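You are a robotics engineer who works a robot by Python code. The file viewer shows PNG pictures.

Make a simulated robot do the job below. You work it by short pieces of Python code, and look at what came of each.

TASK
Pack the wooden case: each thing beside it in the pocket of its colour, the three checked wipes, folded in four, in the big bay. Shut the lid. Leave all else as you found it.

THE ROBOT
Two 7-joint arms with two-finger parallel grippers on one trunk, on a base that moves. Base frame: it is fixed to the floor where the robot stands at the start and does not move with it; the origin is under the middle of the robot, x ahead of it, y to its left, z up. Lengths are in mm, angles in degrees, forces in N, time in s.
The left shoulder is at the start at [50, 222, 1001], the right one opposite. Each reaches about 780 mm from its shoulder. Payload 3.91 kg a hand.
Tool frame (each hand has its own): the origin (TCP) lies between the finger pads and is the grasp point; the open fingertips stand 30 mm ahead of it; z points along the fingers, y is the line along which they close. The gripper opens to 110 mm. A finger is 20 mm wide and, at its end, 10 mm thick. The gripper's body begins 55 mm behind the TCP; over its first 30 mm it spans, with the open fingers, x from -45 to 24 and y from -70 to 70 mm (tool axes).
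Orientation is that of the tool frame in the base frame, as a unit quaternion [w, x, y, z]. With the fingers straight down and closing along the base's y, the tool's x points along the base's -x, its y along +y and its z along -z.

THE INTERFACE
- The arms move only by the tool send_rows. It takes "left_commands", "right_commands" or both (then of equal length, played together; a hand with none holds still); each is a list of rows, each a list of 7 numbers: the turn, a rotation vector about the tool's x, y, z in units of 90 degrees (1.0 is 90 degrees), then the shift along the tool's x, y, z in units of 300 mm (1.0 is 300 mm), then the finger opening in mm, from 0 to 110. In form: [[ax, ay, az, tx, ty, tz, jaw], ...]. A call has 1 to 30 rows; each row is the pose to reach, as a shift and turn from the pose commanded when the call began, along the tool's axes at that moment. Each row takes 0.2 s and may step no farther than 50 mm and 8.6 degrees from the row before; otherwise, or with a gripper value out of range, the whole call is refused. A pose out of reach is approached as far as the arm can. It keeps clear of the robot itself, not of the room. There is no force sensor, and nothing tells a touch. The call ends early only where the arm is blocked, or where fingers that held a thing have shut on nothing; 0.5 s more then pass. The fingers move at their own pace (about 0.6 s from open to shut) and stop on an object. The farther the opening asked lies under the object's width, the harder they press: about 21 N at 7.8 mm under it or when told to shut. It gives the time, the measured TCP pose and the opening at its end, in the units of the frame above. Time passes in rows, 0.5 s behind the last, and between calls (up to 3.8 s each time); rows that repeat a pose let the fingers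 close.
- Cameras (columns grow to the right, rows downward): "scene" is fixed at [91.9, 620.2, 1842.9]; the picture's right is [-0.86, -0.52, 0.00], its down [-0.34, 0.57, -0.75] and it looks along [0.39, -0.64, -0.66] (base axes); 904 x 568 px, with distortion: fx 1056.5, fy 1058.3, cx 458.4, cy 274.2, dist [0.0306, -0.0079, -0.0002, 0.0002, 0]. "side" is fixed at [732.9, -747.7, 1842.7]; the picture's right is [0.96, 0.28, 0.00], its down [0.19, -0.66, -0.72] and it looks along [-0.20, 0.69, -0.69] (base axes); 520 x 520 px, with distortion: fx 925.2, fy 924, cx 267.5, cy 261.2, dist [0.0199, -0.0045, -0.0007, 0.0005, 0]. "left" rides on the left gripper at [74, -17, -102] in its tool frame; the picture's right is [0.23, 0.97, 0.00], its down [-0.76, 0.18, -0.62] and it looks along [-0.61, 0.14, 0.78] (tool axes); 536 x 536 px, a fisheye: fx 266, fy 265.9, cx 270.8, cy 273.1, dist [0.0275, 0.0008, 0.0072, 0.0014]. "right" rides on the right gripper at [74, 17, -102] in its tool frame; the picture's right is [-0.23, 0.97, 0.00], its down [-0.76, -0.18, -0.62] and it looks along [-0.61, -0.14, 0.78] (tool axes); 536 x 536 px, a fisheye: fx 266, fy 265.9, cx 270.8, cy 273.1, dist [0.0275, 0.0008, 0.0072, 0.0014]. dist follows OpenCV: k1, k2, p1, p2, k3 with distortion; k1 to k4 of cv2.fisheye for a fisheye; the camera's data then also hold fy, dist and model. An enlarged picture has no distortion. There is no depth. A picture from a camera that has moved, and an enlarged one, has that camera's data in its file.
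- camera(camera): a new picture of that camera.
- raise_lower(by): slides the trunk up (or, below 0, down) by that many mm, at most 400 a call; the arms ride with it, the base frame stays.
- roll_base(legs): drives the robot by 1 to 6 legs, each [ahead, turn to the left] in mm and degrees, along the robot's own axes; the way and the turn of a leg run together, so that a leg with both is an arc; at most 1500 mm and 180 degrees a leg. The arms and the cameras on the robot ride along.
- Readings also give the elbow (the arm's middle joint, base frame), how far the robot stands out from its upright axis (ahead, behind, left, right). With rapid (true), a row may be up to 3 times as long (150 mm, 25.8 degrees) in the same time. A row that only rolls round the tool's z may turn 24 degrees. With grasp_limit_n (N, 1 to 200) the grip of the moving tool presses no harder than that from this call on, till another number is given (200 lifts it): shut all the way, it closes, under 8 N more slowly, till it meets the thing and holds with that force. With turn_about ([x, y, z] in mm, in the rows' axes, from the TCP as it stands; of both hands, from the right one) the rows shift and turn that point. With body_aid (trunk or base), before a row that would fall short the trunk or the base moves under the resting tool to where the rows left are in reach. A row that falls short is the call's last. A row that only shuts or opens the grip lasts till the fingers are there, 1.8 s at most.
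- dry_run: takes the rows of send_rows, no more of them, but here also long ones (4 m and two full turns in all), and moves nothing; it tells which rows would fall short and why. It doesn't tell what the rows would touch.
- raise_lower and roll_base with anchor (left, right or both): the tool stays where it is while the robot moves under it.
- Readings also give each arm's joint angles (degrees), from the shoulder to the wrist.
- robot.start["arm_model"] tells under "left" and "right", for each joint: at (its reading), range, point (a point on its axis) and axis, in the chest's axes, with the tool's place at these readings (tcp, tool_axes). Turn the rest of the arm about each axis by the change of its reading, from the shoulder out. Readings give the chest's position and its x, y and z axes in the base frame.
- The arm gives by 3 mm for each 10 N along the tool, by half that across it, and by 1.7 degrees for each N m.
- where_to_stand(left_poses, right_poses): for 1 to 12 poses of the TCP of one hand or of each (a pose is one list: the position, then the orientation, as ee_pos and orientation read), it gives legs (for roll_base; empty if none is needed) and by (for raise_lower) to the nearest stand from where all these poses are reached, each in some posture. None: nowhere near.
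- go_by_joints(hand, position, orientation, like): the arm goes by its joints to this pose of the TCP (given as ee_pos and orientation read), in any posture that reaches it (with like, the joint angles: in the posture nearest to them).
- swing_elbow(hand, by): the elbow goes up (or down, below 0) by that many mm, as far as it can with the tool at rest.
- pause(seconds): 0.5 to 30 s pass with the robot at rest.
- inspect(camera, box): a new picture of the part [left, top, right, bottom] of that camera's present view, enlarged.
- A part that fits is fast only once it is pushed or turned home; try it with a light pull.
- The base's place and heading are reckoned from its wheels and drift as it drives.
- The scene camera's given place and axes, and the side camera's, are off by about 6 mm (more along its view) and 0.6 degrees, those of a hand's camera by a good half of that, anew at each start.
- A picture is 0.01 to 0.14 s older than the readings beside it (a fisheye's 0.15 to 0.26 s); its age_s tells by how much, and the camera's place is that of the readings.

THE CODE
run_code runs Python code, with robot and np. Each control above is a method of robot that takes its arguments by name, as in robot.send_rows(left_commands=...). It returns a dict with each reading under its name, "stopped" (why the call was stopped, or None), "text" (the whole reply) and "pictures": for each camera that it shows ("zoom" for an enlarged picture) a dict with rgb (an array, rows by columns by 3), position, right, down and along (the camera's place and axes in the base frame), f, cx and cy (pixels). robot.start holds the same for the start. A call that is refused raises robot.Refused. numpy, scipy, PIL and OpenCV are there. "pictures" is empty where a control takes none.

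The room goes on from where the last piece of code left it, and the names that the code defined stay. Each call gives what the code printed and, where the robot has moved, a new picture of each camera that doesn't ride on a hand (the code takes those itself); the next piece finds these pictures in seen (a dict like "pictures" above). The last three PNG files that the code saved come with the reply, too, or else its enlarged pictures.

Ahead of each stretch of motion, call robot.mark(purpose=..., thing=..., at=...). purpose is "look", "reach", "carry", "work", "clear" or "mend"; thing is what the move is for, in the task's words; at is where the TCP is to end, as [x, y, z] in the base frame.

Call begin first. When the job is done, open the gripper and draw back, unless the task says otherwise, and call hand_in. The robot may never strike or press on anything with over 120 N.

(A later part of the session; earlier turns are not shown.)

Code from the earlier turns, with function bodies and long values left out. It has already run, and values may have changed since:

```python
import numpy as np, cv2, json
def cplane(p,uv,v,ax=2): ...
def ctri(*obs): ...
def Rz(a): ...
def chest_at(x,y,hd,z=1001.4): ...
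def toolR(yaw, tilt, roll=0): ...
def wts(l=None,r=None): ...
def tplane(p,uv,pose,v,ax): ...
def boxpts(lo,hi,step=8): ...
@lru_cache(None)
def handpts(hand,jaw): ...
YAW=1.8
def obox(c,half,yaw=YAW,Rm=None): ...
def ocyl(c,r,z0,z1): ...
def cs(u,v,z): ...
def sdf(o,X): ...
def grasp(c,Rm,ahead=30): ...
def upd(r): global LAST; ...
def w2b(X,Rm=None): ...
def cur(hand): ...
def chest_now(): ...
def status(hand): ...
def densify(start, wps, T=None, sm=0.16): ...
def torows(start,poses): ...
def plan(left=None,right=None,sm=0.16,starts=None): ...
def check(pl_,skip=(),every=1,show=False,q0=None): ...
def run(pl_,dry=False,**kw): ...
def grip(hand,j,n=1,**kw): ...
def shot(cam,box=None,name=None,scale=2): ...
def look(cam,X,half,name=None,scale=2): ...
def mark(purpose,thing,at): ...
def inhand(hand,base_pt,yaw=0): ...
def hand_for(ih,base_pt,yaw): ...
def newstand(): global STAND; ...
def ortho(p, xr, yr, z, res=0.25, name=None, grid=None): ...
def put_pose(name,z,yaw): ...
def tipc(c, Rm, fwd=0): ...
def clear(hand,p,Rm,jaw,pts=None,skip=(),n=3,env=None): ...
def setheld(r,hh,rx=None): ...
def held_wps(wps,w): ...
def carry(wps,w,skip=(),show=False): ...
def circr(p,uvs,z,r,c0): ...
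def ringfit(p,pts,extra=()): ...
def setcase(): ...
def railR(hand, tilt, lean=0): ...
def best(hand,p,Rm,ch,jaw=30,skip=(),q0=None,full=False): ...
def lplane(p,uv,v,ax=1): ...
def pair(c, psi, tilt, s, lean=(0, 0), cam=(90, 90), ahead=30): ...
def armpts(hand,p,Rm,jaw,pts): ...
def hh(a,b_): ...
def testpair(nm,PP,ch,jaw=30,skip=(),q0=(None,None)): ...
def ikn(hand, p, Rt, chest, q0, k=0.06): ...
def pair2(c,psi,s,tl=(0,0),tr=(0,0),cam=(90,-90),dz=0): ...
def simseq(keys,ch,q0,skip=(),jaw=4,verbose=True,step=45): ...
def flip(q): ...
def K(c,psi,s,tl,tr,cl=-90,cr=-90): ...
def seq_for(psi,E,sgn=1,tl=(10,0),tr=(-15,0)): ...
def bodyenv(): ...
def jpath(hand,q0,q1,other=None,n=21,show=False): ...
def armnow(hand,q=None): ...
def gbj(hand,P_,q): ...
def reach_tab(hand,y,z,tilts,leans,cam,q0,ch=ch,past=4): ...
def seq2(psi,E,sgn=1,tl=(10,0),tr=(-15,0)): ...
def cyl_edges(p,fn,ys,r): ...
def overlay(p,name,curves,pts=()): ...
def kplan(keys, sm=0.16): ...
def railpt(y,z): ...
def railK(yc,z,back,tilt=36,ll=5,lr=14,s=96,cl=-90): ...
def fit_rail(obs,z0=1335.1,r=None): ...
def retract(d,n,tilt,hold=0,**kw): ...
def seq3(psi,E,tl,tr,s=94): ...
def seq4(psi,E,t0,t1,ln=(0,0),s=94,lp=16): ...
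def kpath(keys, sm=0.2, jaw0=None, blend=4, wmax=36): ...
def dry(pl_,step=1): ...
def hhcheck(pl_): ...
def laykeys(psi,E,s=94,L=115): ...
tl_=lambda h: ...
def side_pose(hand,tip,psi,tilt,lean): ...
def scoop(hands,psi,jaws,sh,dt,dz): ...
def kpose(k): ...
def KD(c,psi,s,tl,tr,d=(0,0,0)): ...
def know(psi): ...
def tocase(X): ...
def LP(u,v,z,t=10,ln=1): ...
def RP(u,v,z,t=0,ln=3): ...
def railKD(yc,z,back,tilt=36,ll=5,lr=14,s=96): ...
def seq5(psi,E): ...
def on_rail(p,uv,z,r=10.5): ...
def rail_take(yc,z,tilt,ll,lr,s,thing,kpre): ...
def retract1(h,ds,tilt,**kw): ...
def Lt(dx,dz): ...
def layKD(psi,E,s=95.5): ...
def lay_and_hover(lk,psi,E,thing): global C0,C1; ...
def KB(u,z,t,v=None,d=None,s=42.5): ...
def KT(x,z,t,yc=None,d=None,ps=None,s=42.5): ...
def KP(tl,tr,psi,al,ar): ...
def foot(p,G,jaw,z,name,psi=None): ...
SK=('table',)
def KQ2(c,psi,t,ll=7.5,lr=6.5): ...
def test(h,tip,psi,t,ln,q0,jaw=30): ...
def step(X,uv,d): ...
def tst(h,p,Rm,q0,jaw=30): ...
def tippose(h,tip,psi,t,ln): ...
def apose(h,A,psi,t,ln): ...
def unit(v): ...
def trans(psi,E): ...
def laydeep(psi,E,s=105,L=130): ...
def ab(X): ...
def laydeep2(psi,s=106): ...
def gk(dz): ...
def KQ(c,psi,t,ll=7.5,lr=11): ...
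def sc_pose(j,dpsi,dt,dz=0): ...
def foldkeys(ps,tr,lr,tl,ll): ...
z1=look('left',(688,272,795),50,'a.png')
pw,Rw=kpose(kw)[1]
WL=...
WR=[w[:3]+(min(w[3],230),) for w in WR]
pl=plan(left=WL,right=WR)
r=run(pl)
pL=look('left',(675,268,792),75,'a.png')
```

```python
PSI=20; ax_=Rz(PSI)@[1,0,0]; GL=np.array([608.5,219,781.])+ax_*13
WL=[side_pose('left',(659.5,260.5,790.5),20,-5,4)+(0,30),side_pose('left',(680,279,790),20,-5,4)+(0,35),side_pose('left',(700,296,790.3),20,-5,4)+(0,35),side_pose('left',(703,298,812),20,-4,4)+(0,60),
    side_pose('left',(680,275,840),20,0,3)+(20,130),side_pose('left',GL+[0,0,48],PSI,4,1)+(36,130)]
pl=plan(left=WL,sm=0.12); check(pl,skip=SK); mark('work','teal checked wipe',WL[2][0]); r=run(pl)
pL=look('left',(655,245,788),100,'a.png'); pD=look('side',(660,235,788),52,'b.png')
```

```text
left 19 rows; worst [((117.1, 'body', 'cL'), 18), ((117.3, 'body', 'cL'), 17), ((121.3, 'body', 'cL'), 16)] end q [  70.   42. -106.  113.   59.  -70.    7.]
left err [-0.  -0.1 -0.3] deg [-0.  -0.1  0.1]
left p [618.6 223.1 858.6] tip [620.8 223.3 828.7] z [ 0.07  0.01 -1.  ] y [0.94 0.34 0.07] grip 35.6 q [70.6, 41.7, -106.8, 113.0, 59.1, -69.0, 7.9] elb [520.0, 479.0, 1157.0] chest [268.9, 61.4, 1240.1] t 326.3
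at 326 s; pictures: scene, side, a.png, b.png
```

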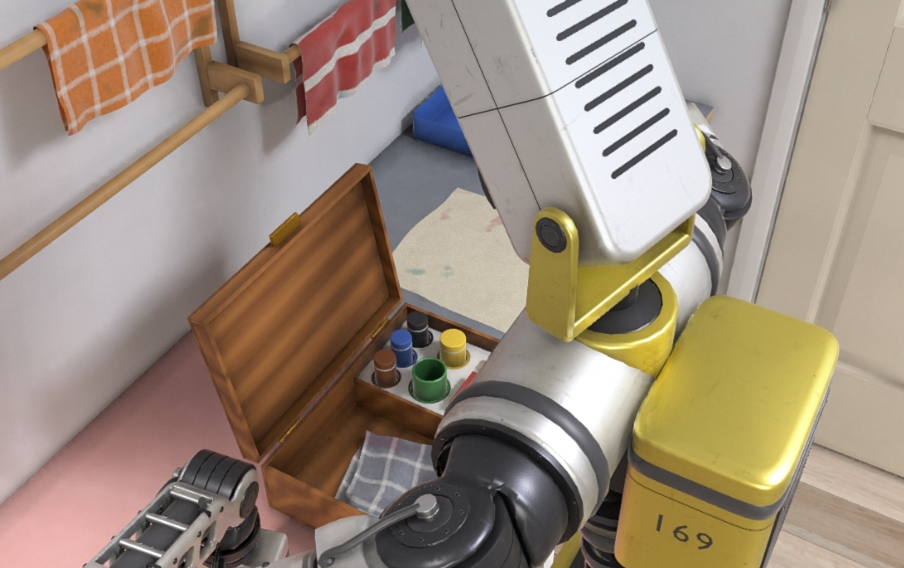

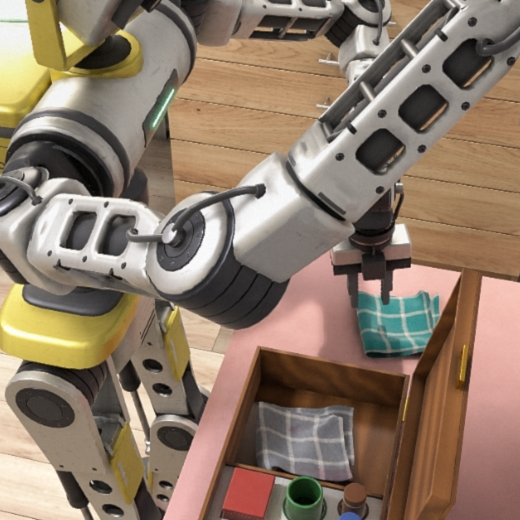

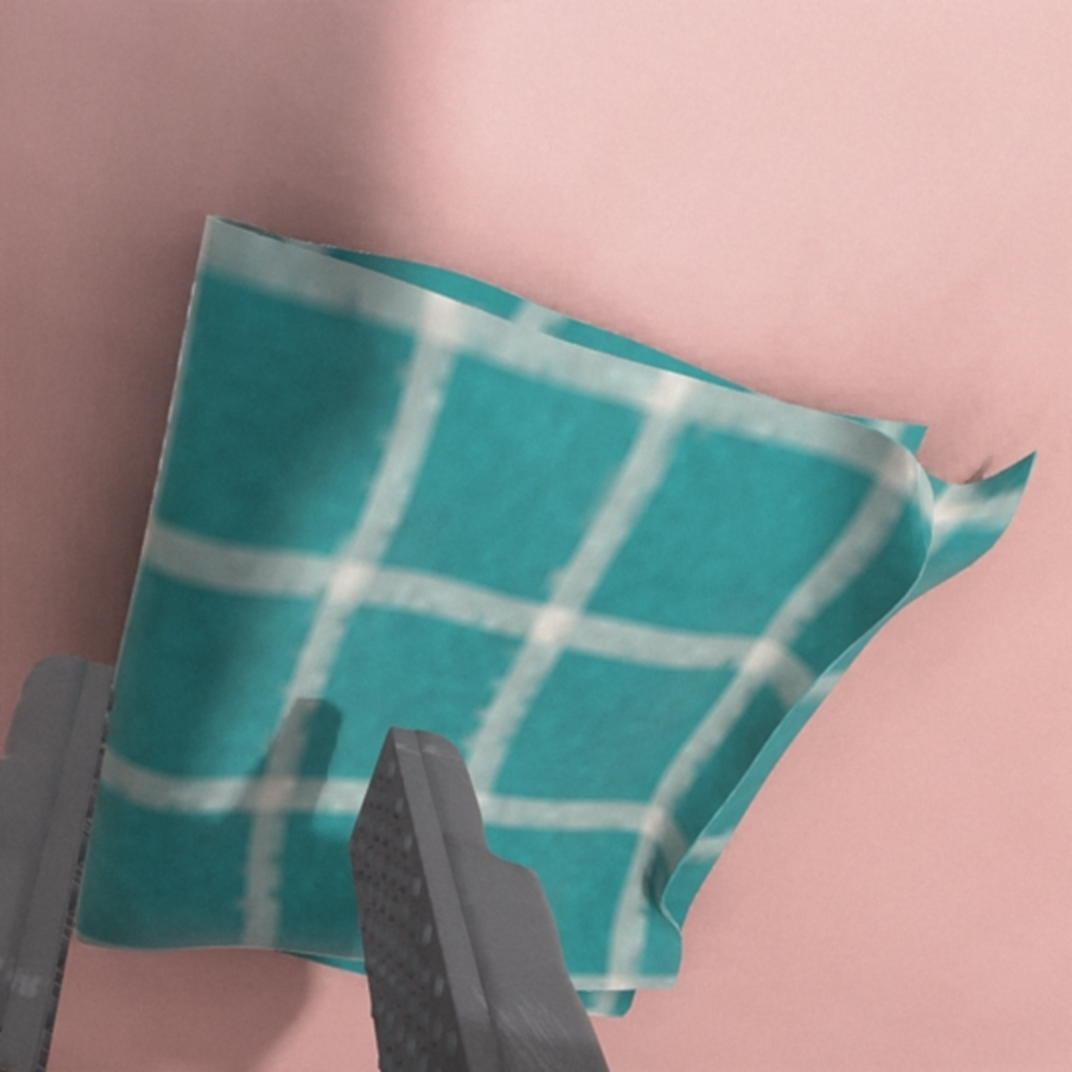

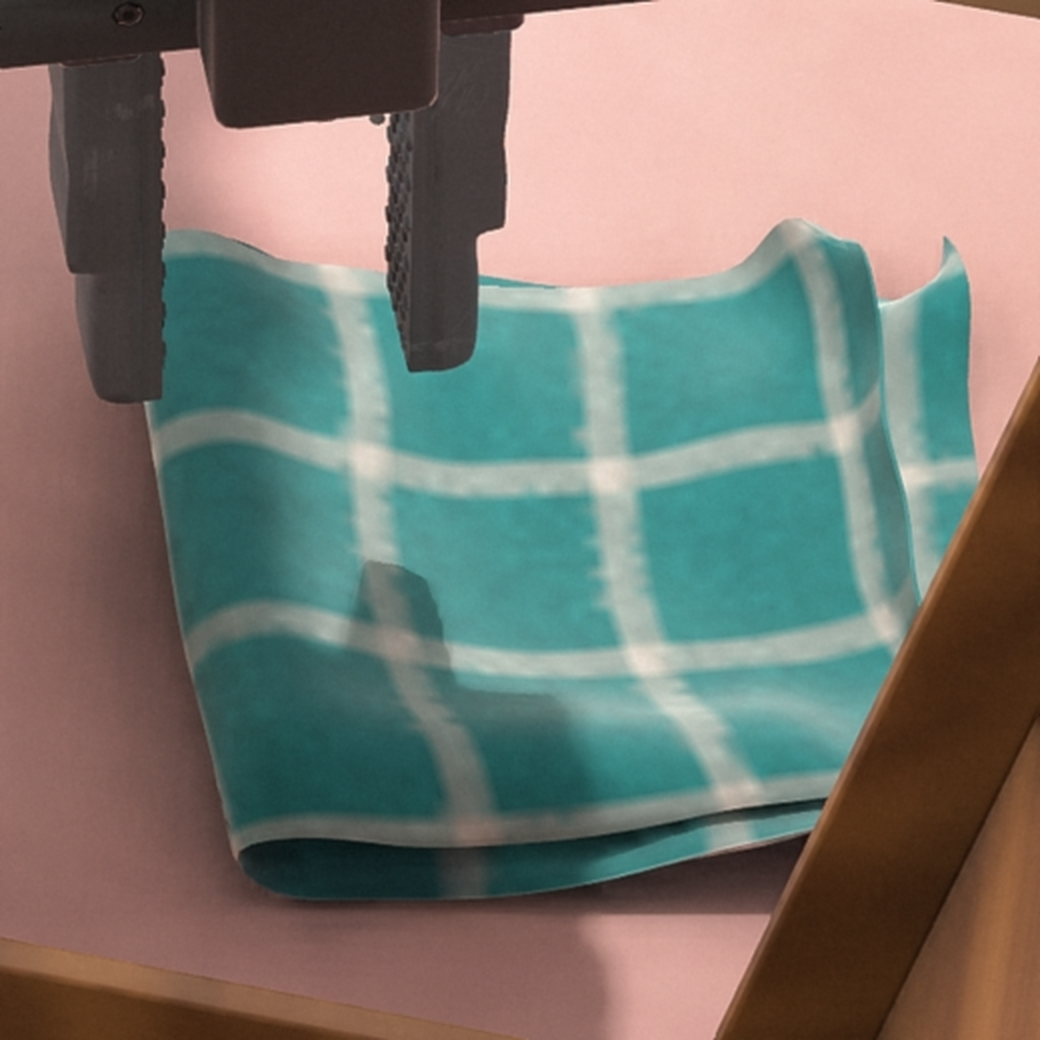

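```python
z1=look('left',(618,228,788),70); foot(z1,GL,36,788,'a.png')
for uv in ((208,217),(178,385),(148,535),(115,680)): print(uv,[cplane(pL,uv,z).round(1)[:2] for z in (785,791)])
```

```text
(208, 217) [array([589.3, 270.4]), array([588.6, 270.9])]
(178, 385) [array([596.6, 250.8]), array([595.6, 252. ])]
(148, 535) [array([603.8, 229.8]), array([602.6, 231.8])]
(115, 680) [array([611.5, 205.5]), array([610.1, 208.3])]
at 326 s; pictures: a.png
```

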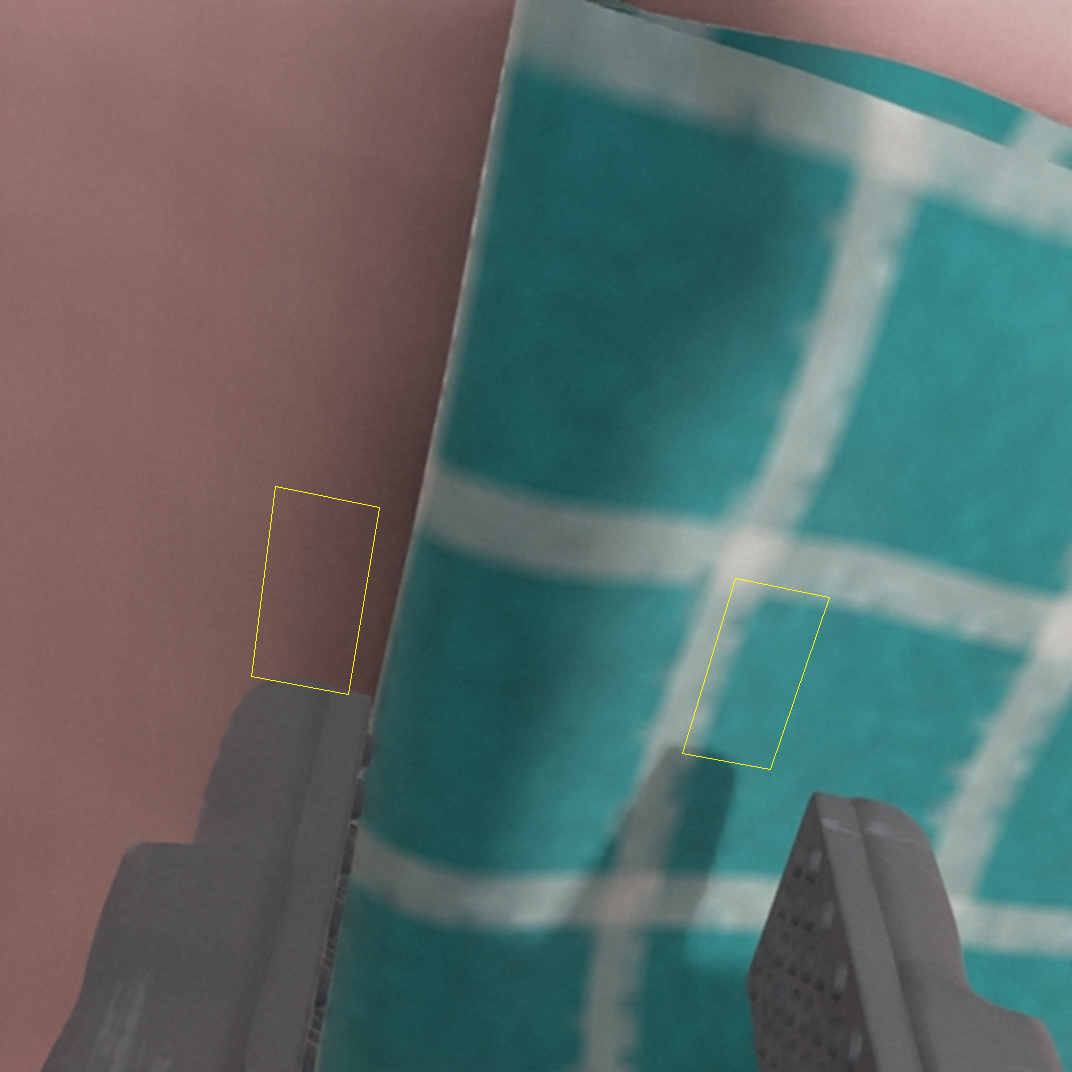

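```python
GL=GL-ax_*1.5; GL[2]=781.8
pl=plan(left=[side_pose('left',GL+[0,0,22],PSI,4.5,1)+(36,60),side_pose('left',GL,PSI,5,0.5)+(36,35)],sm=0.12)
mark('reach','teal checked wipe',GL+[0,0,30]); r=run(pl); z1=look('left',tl_('left'),90,'a.png')
r=run(scoop(['left'],PSI,(30,24,18,13,0,0),(3.0,6.0,9,11.5,15,15),(0.3,0.6,1,1,1,1),(0,0,0,0,0.3,0.5)))
z2=look('left',tl_('left'),110,'b.png'); z3=look('side',tl_('left')+[20,0,5],45,'c.png')
```

```text
left err [0.1 0.2 0.4] deg [ 0.1  0.2 -0.1]
left p [616.9 222.5 812.1] tip [619.3 223.2 782.2] z [ 0.08  0.02 -1.  ] y [0.94 0.34 0.09] grip 35.6 q [65.2, 38.6, -108.6, 106.6, 53.5, -65.4, 8.5] elb [520.0, 466.0, 1132.0] chest [268.7, 61.3, 1240.2] t 328.0
left err [-0.3 -0.4  1.2] deg [-0.1 -0.3 -0. ]
left p [630.2 227.1 813.8] tip [633.3 227.9 784. ] z [ 0.1   0.03 -0.99] y [0.94 0.34 0.11] grip 7.0 q [65.7, 38.7, -108.1, 105.1, 53.5, -64.8, 7.1] elb [521.0, 467.0, 1134.0] chest [268.6, 61.2, 1240.2] t 329.4
at 329 s; pictures: scene, side, a.png, b.png, c.png
```

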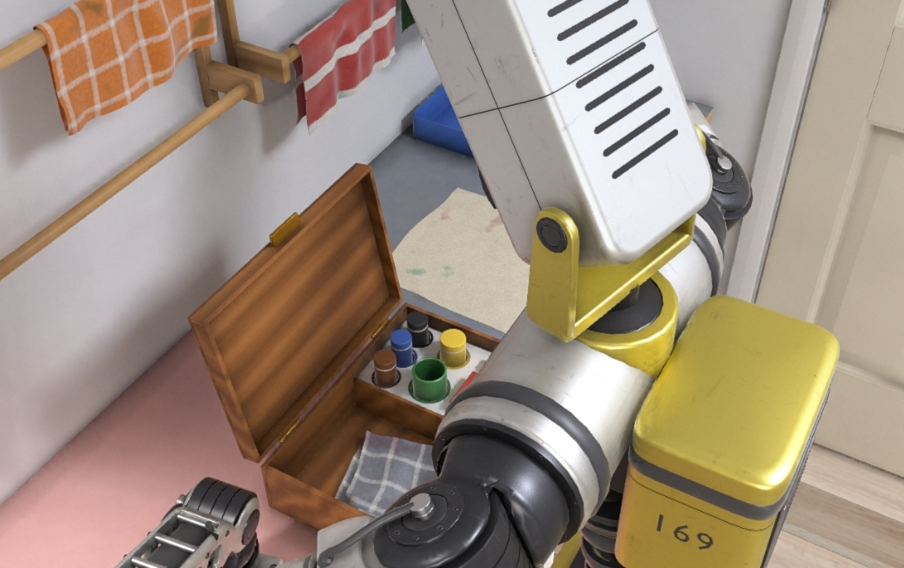

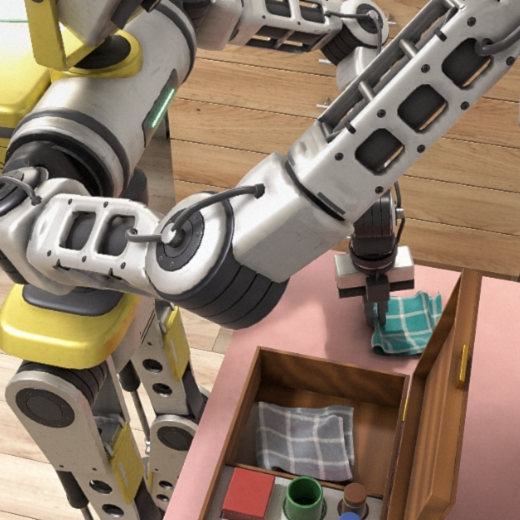

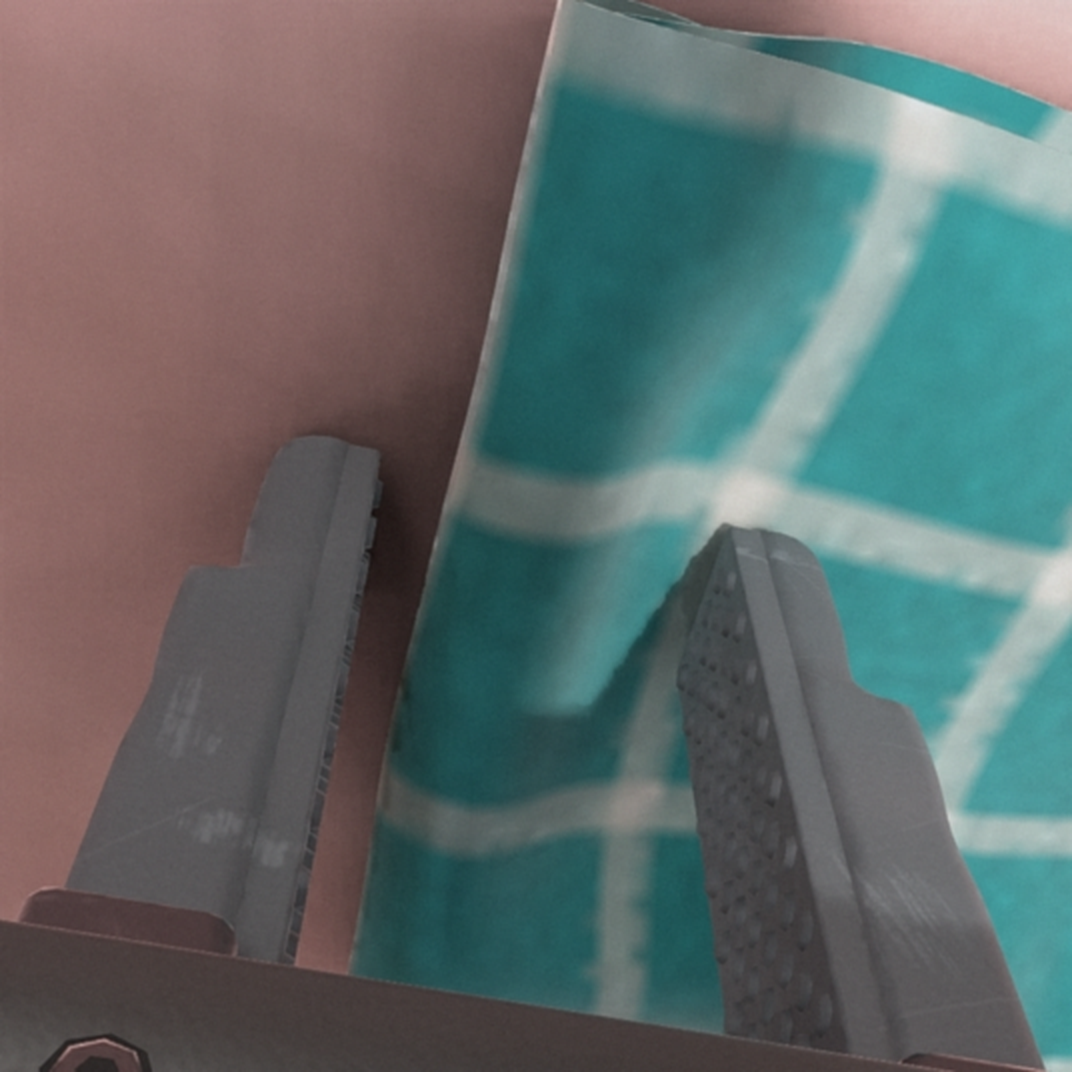

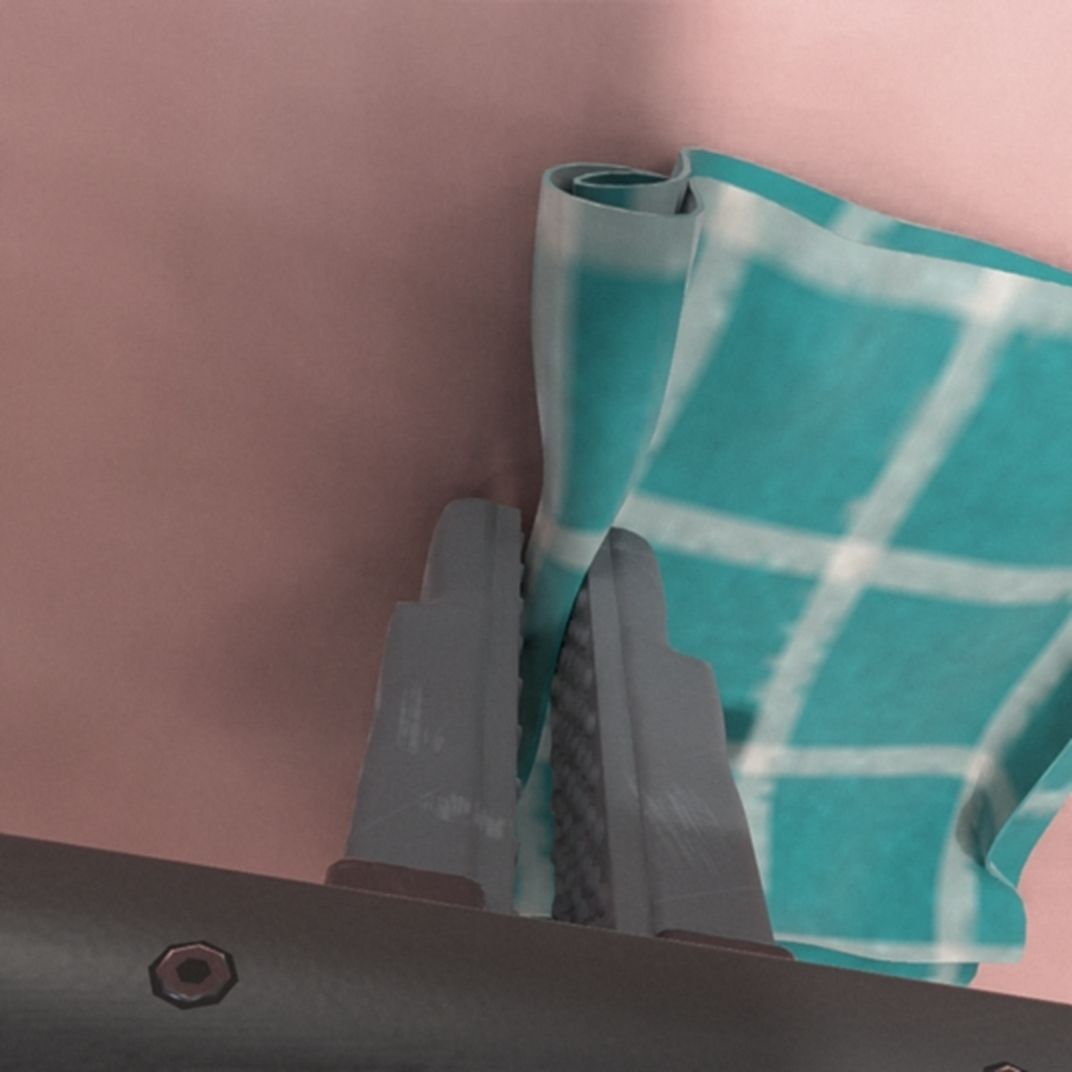

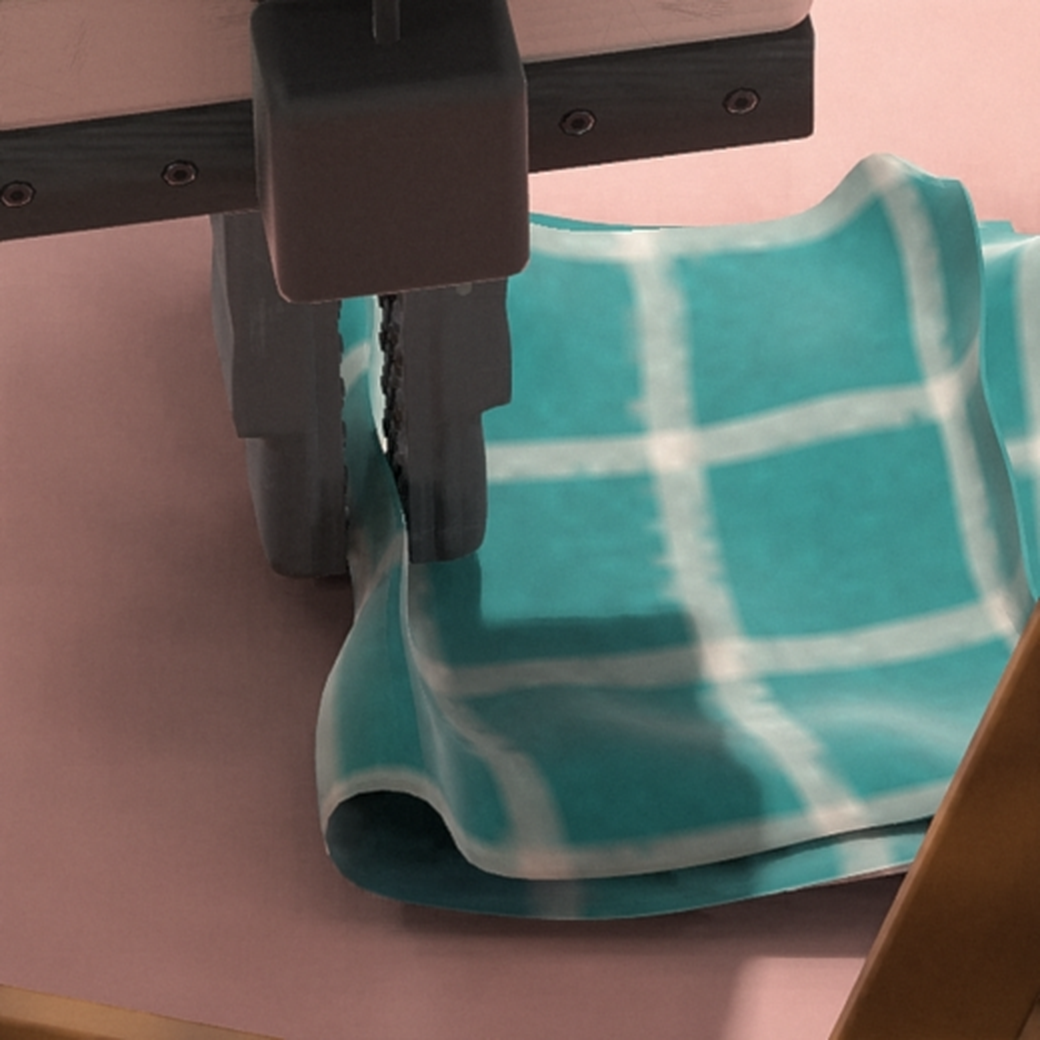

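```python
t0=tl_('left')
WL=[side_pose('left',t0+[0,0,12],PSI,7,0.5)+(0,30),side_pose('left',t0+[2,0,50],PSI-1,10,0.5)+(0,80),side_pose('left',t0+[4,-2,85],PSI-3,12,0.5)+(0,80)]
pl=plan(left=WL,sm=0.14); mark('carry','teal checked wipe',cs(-30,68,838)); r=run(pl)
z2=look('left',tl_('left')+[15,20,-35],110,'b.png'); z3=look('side',tl_('left')+[20,0,-35],55,'c.png')
```

```text
left err [ 0.3  0.1 -1.5] deg [0.1 0.8 0.4]
left p [631.6 224.4 896.8] tip [637.2 226.1 867.4] z [ 0.19  0.06 -0.98] y [0.94 0.29 0.2 ] grip 2.9 q [75.1, 42.3, -106.1, 118.8, 55.1, -74.6, 10.1] elb [524.0, 482.0, 1174.0] chest [268.9, 61.4, 1239.4] t 331.5
at 331 s; pictures: scene, side, b.png, c.png
```

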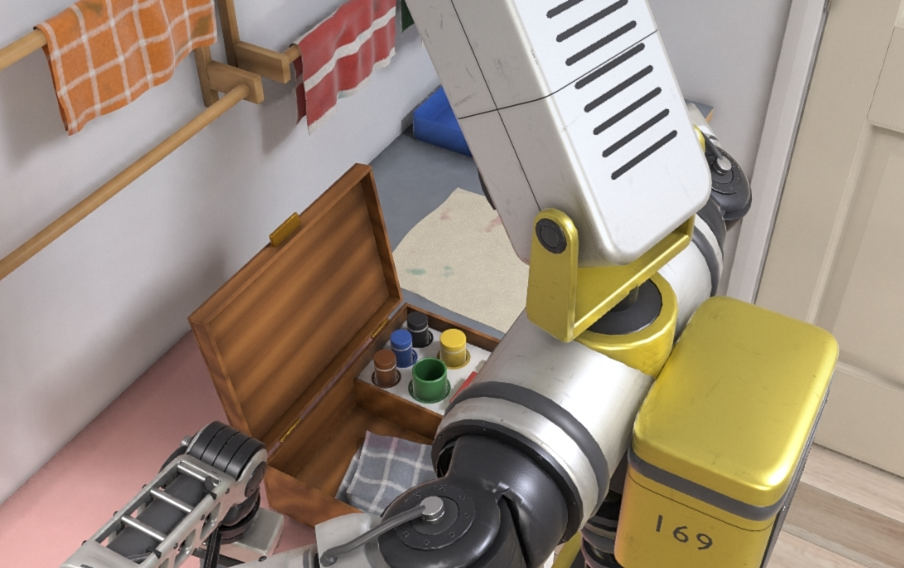

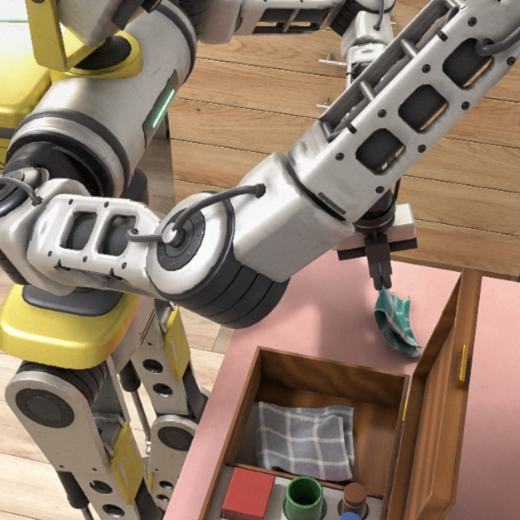

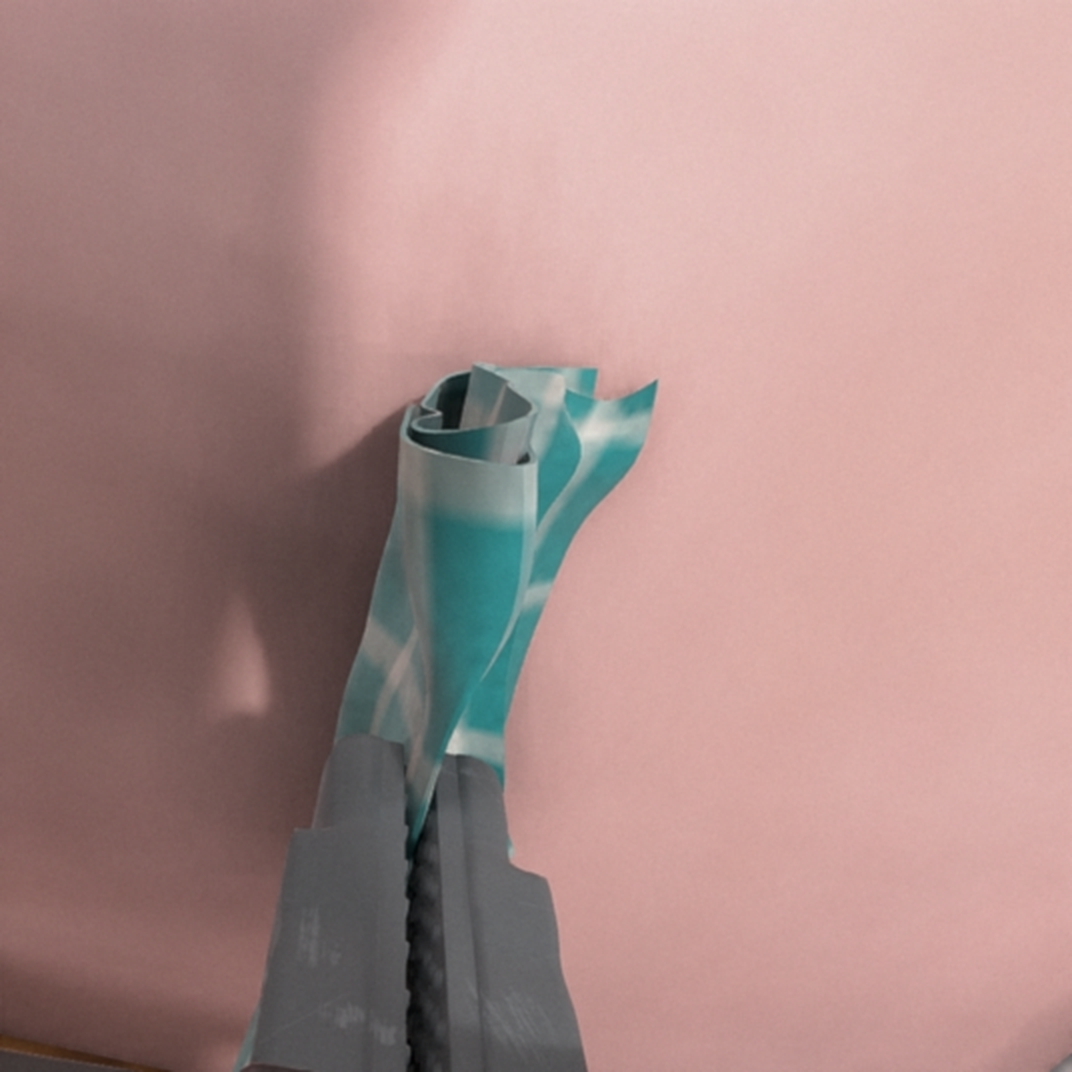

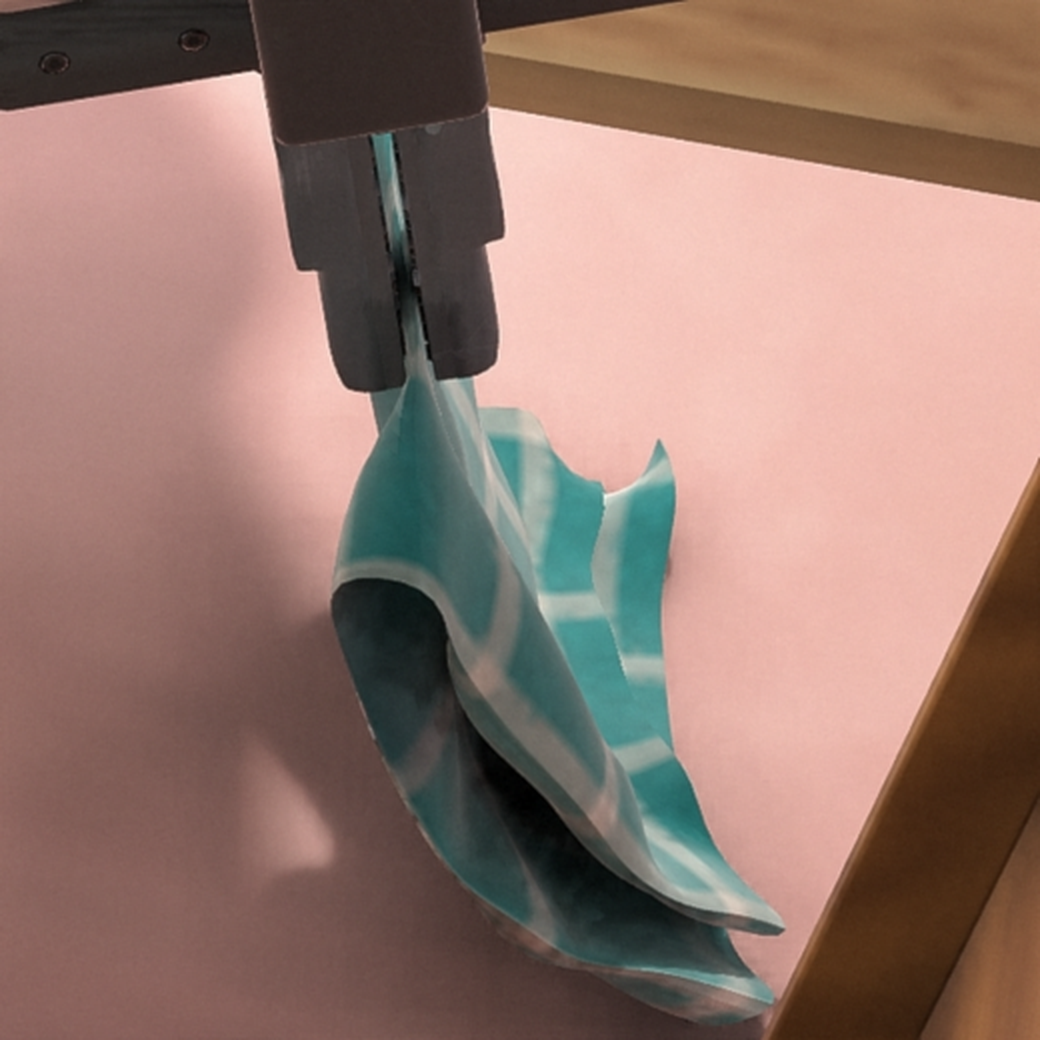

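```python
VP=71
WL=[side_pose('left',(636,220,950),PSI-6,13,1)+(0,130),side_pose('left',(630,185,1002),10,14,1)+(0,170),side_pose('left',cs(30,115,1008),4,15,1)+(0,180),side_pose('left',cs(44,VP,985),YAW,16,1)+(0,130),side_pose('left',cs(52,VP,925),YAW,16,1)+(0,90)]
WB=[LP(55,VP,900,17,1)+(0,60),LP(42,VP,884,17,1)+(0,60),LP(10,VP,856,16,1)+(0,70),LP(-20,VP,824,14,1)+(0,70),LP(-30,VP,808,12,1)+(0,40)]
check(plan(left=WL+WB),skip=SK); pl=plan(left=WL); r=run(pl); print(r['stopped'])
z2=look('left',cs(55,80,860),130,'b.png'); z3=look('side',cs(50,70,850),60,'c.png')
```

```text
left 30 rows; worst [((22.3, 'fing', 'cfloor'), 28), ((22.3, 'fing', 'cfloor'), 29), ((23.3, 'fing', 'cfloor'), 27)] end q [  68.   -4. -114.   95.   53.  -75.   21.]
left err [-0.5  0.3  0.5] deg [-0.2 -0.3 -0.2]
left p [643.  -11.2 954.3] tip [651.4 -11.6 925.5] z [ 0.28 -0.01 -0.96] y [0.96 0.03 0.28] grip 2.9 q [81.5, -0.3, -101.6, 97.0, 63.6, -81.4, 11.3] elb [603.0, 277.0, 1191.0] chest [269.0, 61.4, 1239.0] t 335.1
None
at 335 s; pictures: scene, side, b.png, c.png
```

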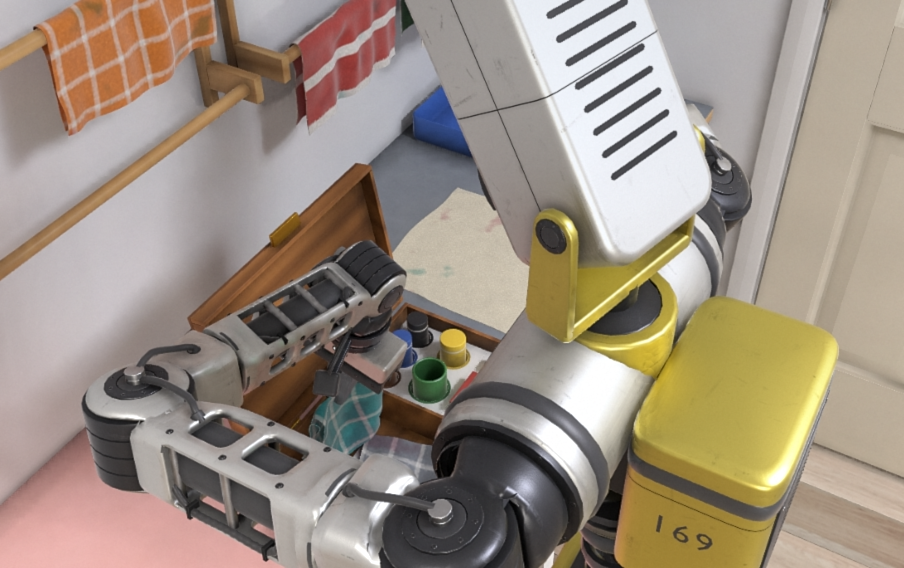

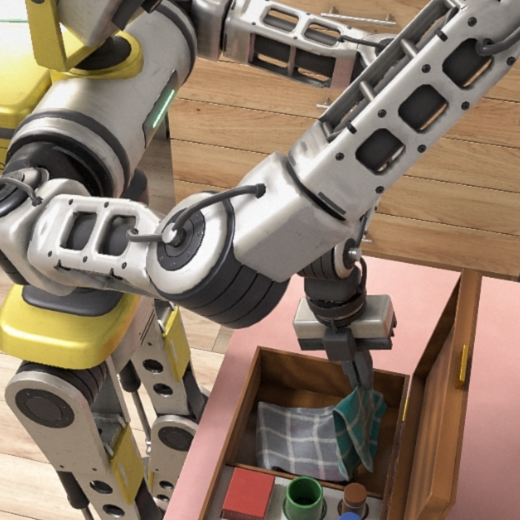

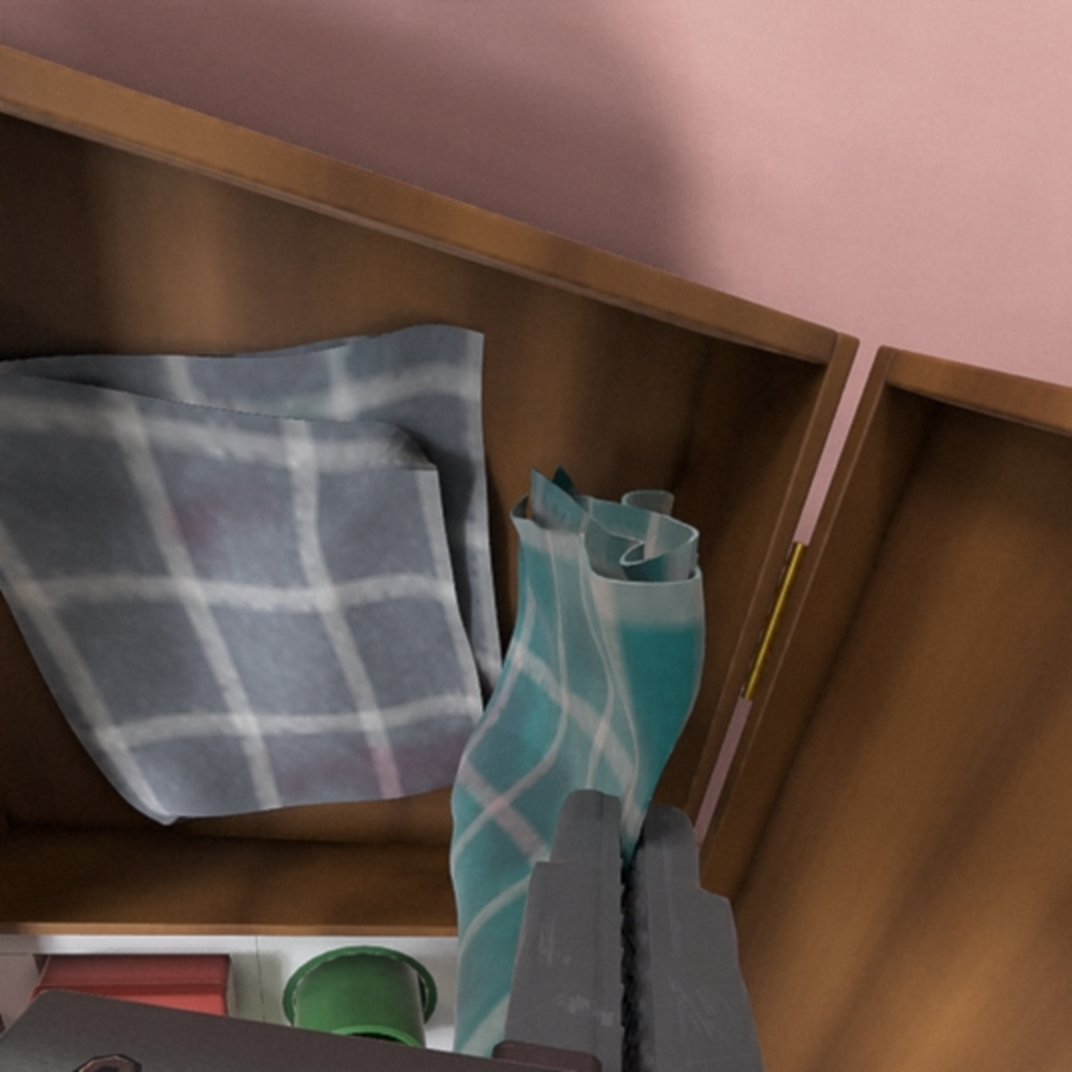

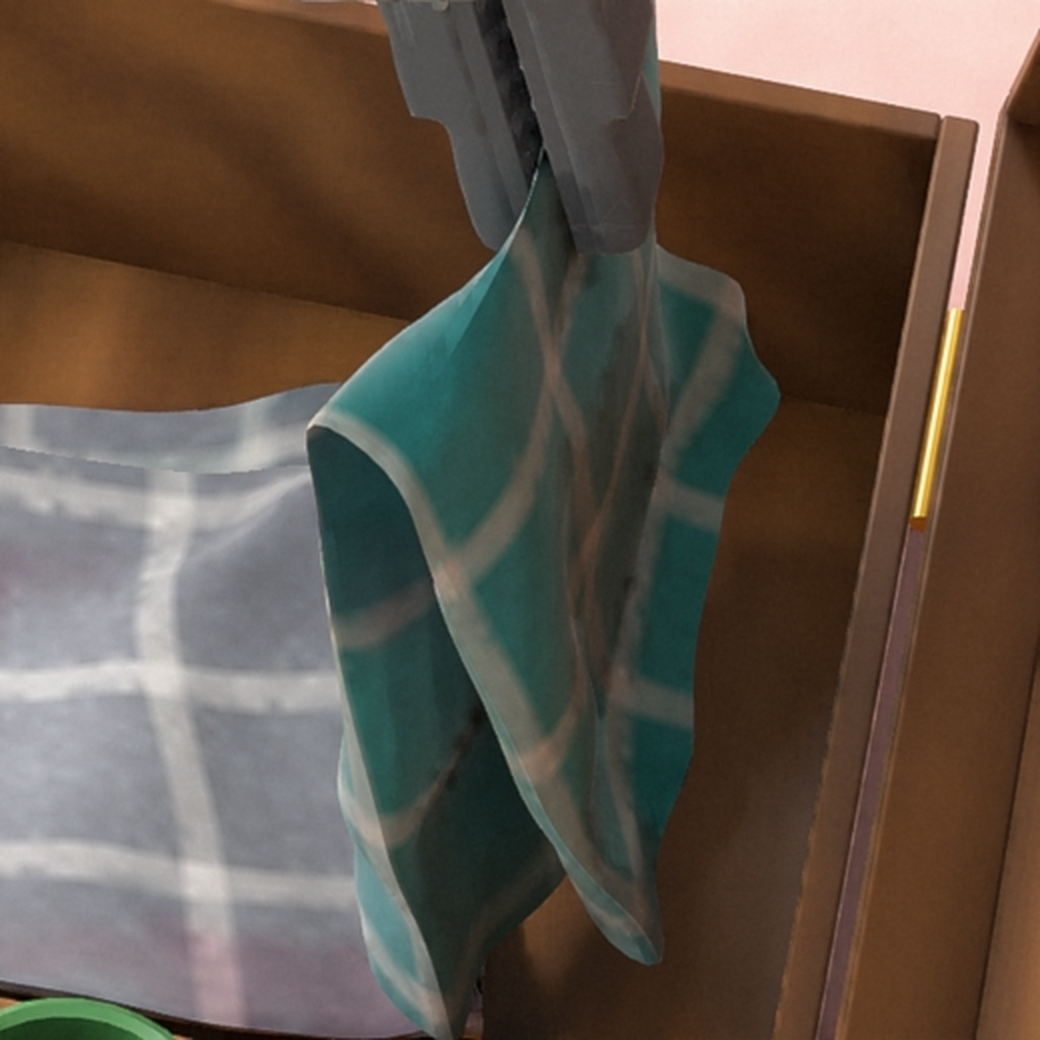

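```python
WB=[LP(70,VP,912,18,1)+(0,45),LP(73,VP,896,19,1)+(0,40),LP(58,VP,882,19,1)+(0,55),LP(30,VP,870,18,1)+(0,60)]
pl=plan(left=WB,sm=0.12); check(pl,skip=SK); r=run(pl); print(r['stopped'])
z2=look('left',cs(50,85,830),110,'b.png'); z3=look('side',cs(45,70,825),55,'c.png')
```

```text
left 11 rows; worst [((45.5, 'fing', 'lidB'), 5), ((46.4, 'fing', 'cB'), 6), ((47.0, 'fing', 'lidB'), 4)] end q [  76.   -2. -108.   97.   55.  -79.   17.]
left err [-0.3 -0.2  0.2] deg [ 0.2 -0.1 -0.2]
left p [620.2 -12.4 898.7] tip [629.5 -12.6 870.2] z [ 0.31 -0.01 -0.95] y [0.95 0.03 0.31] grip 2.9 q [76.0, -2.6, -108.4, 96.4, 55.4, -78.6, 17.3] elb [596.0, 266.0, 1161.0] chest [268.9, 61.4, 1239.4] t 337.9
None
at 338 s; pictures: scene, side, b.png, c.png
```

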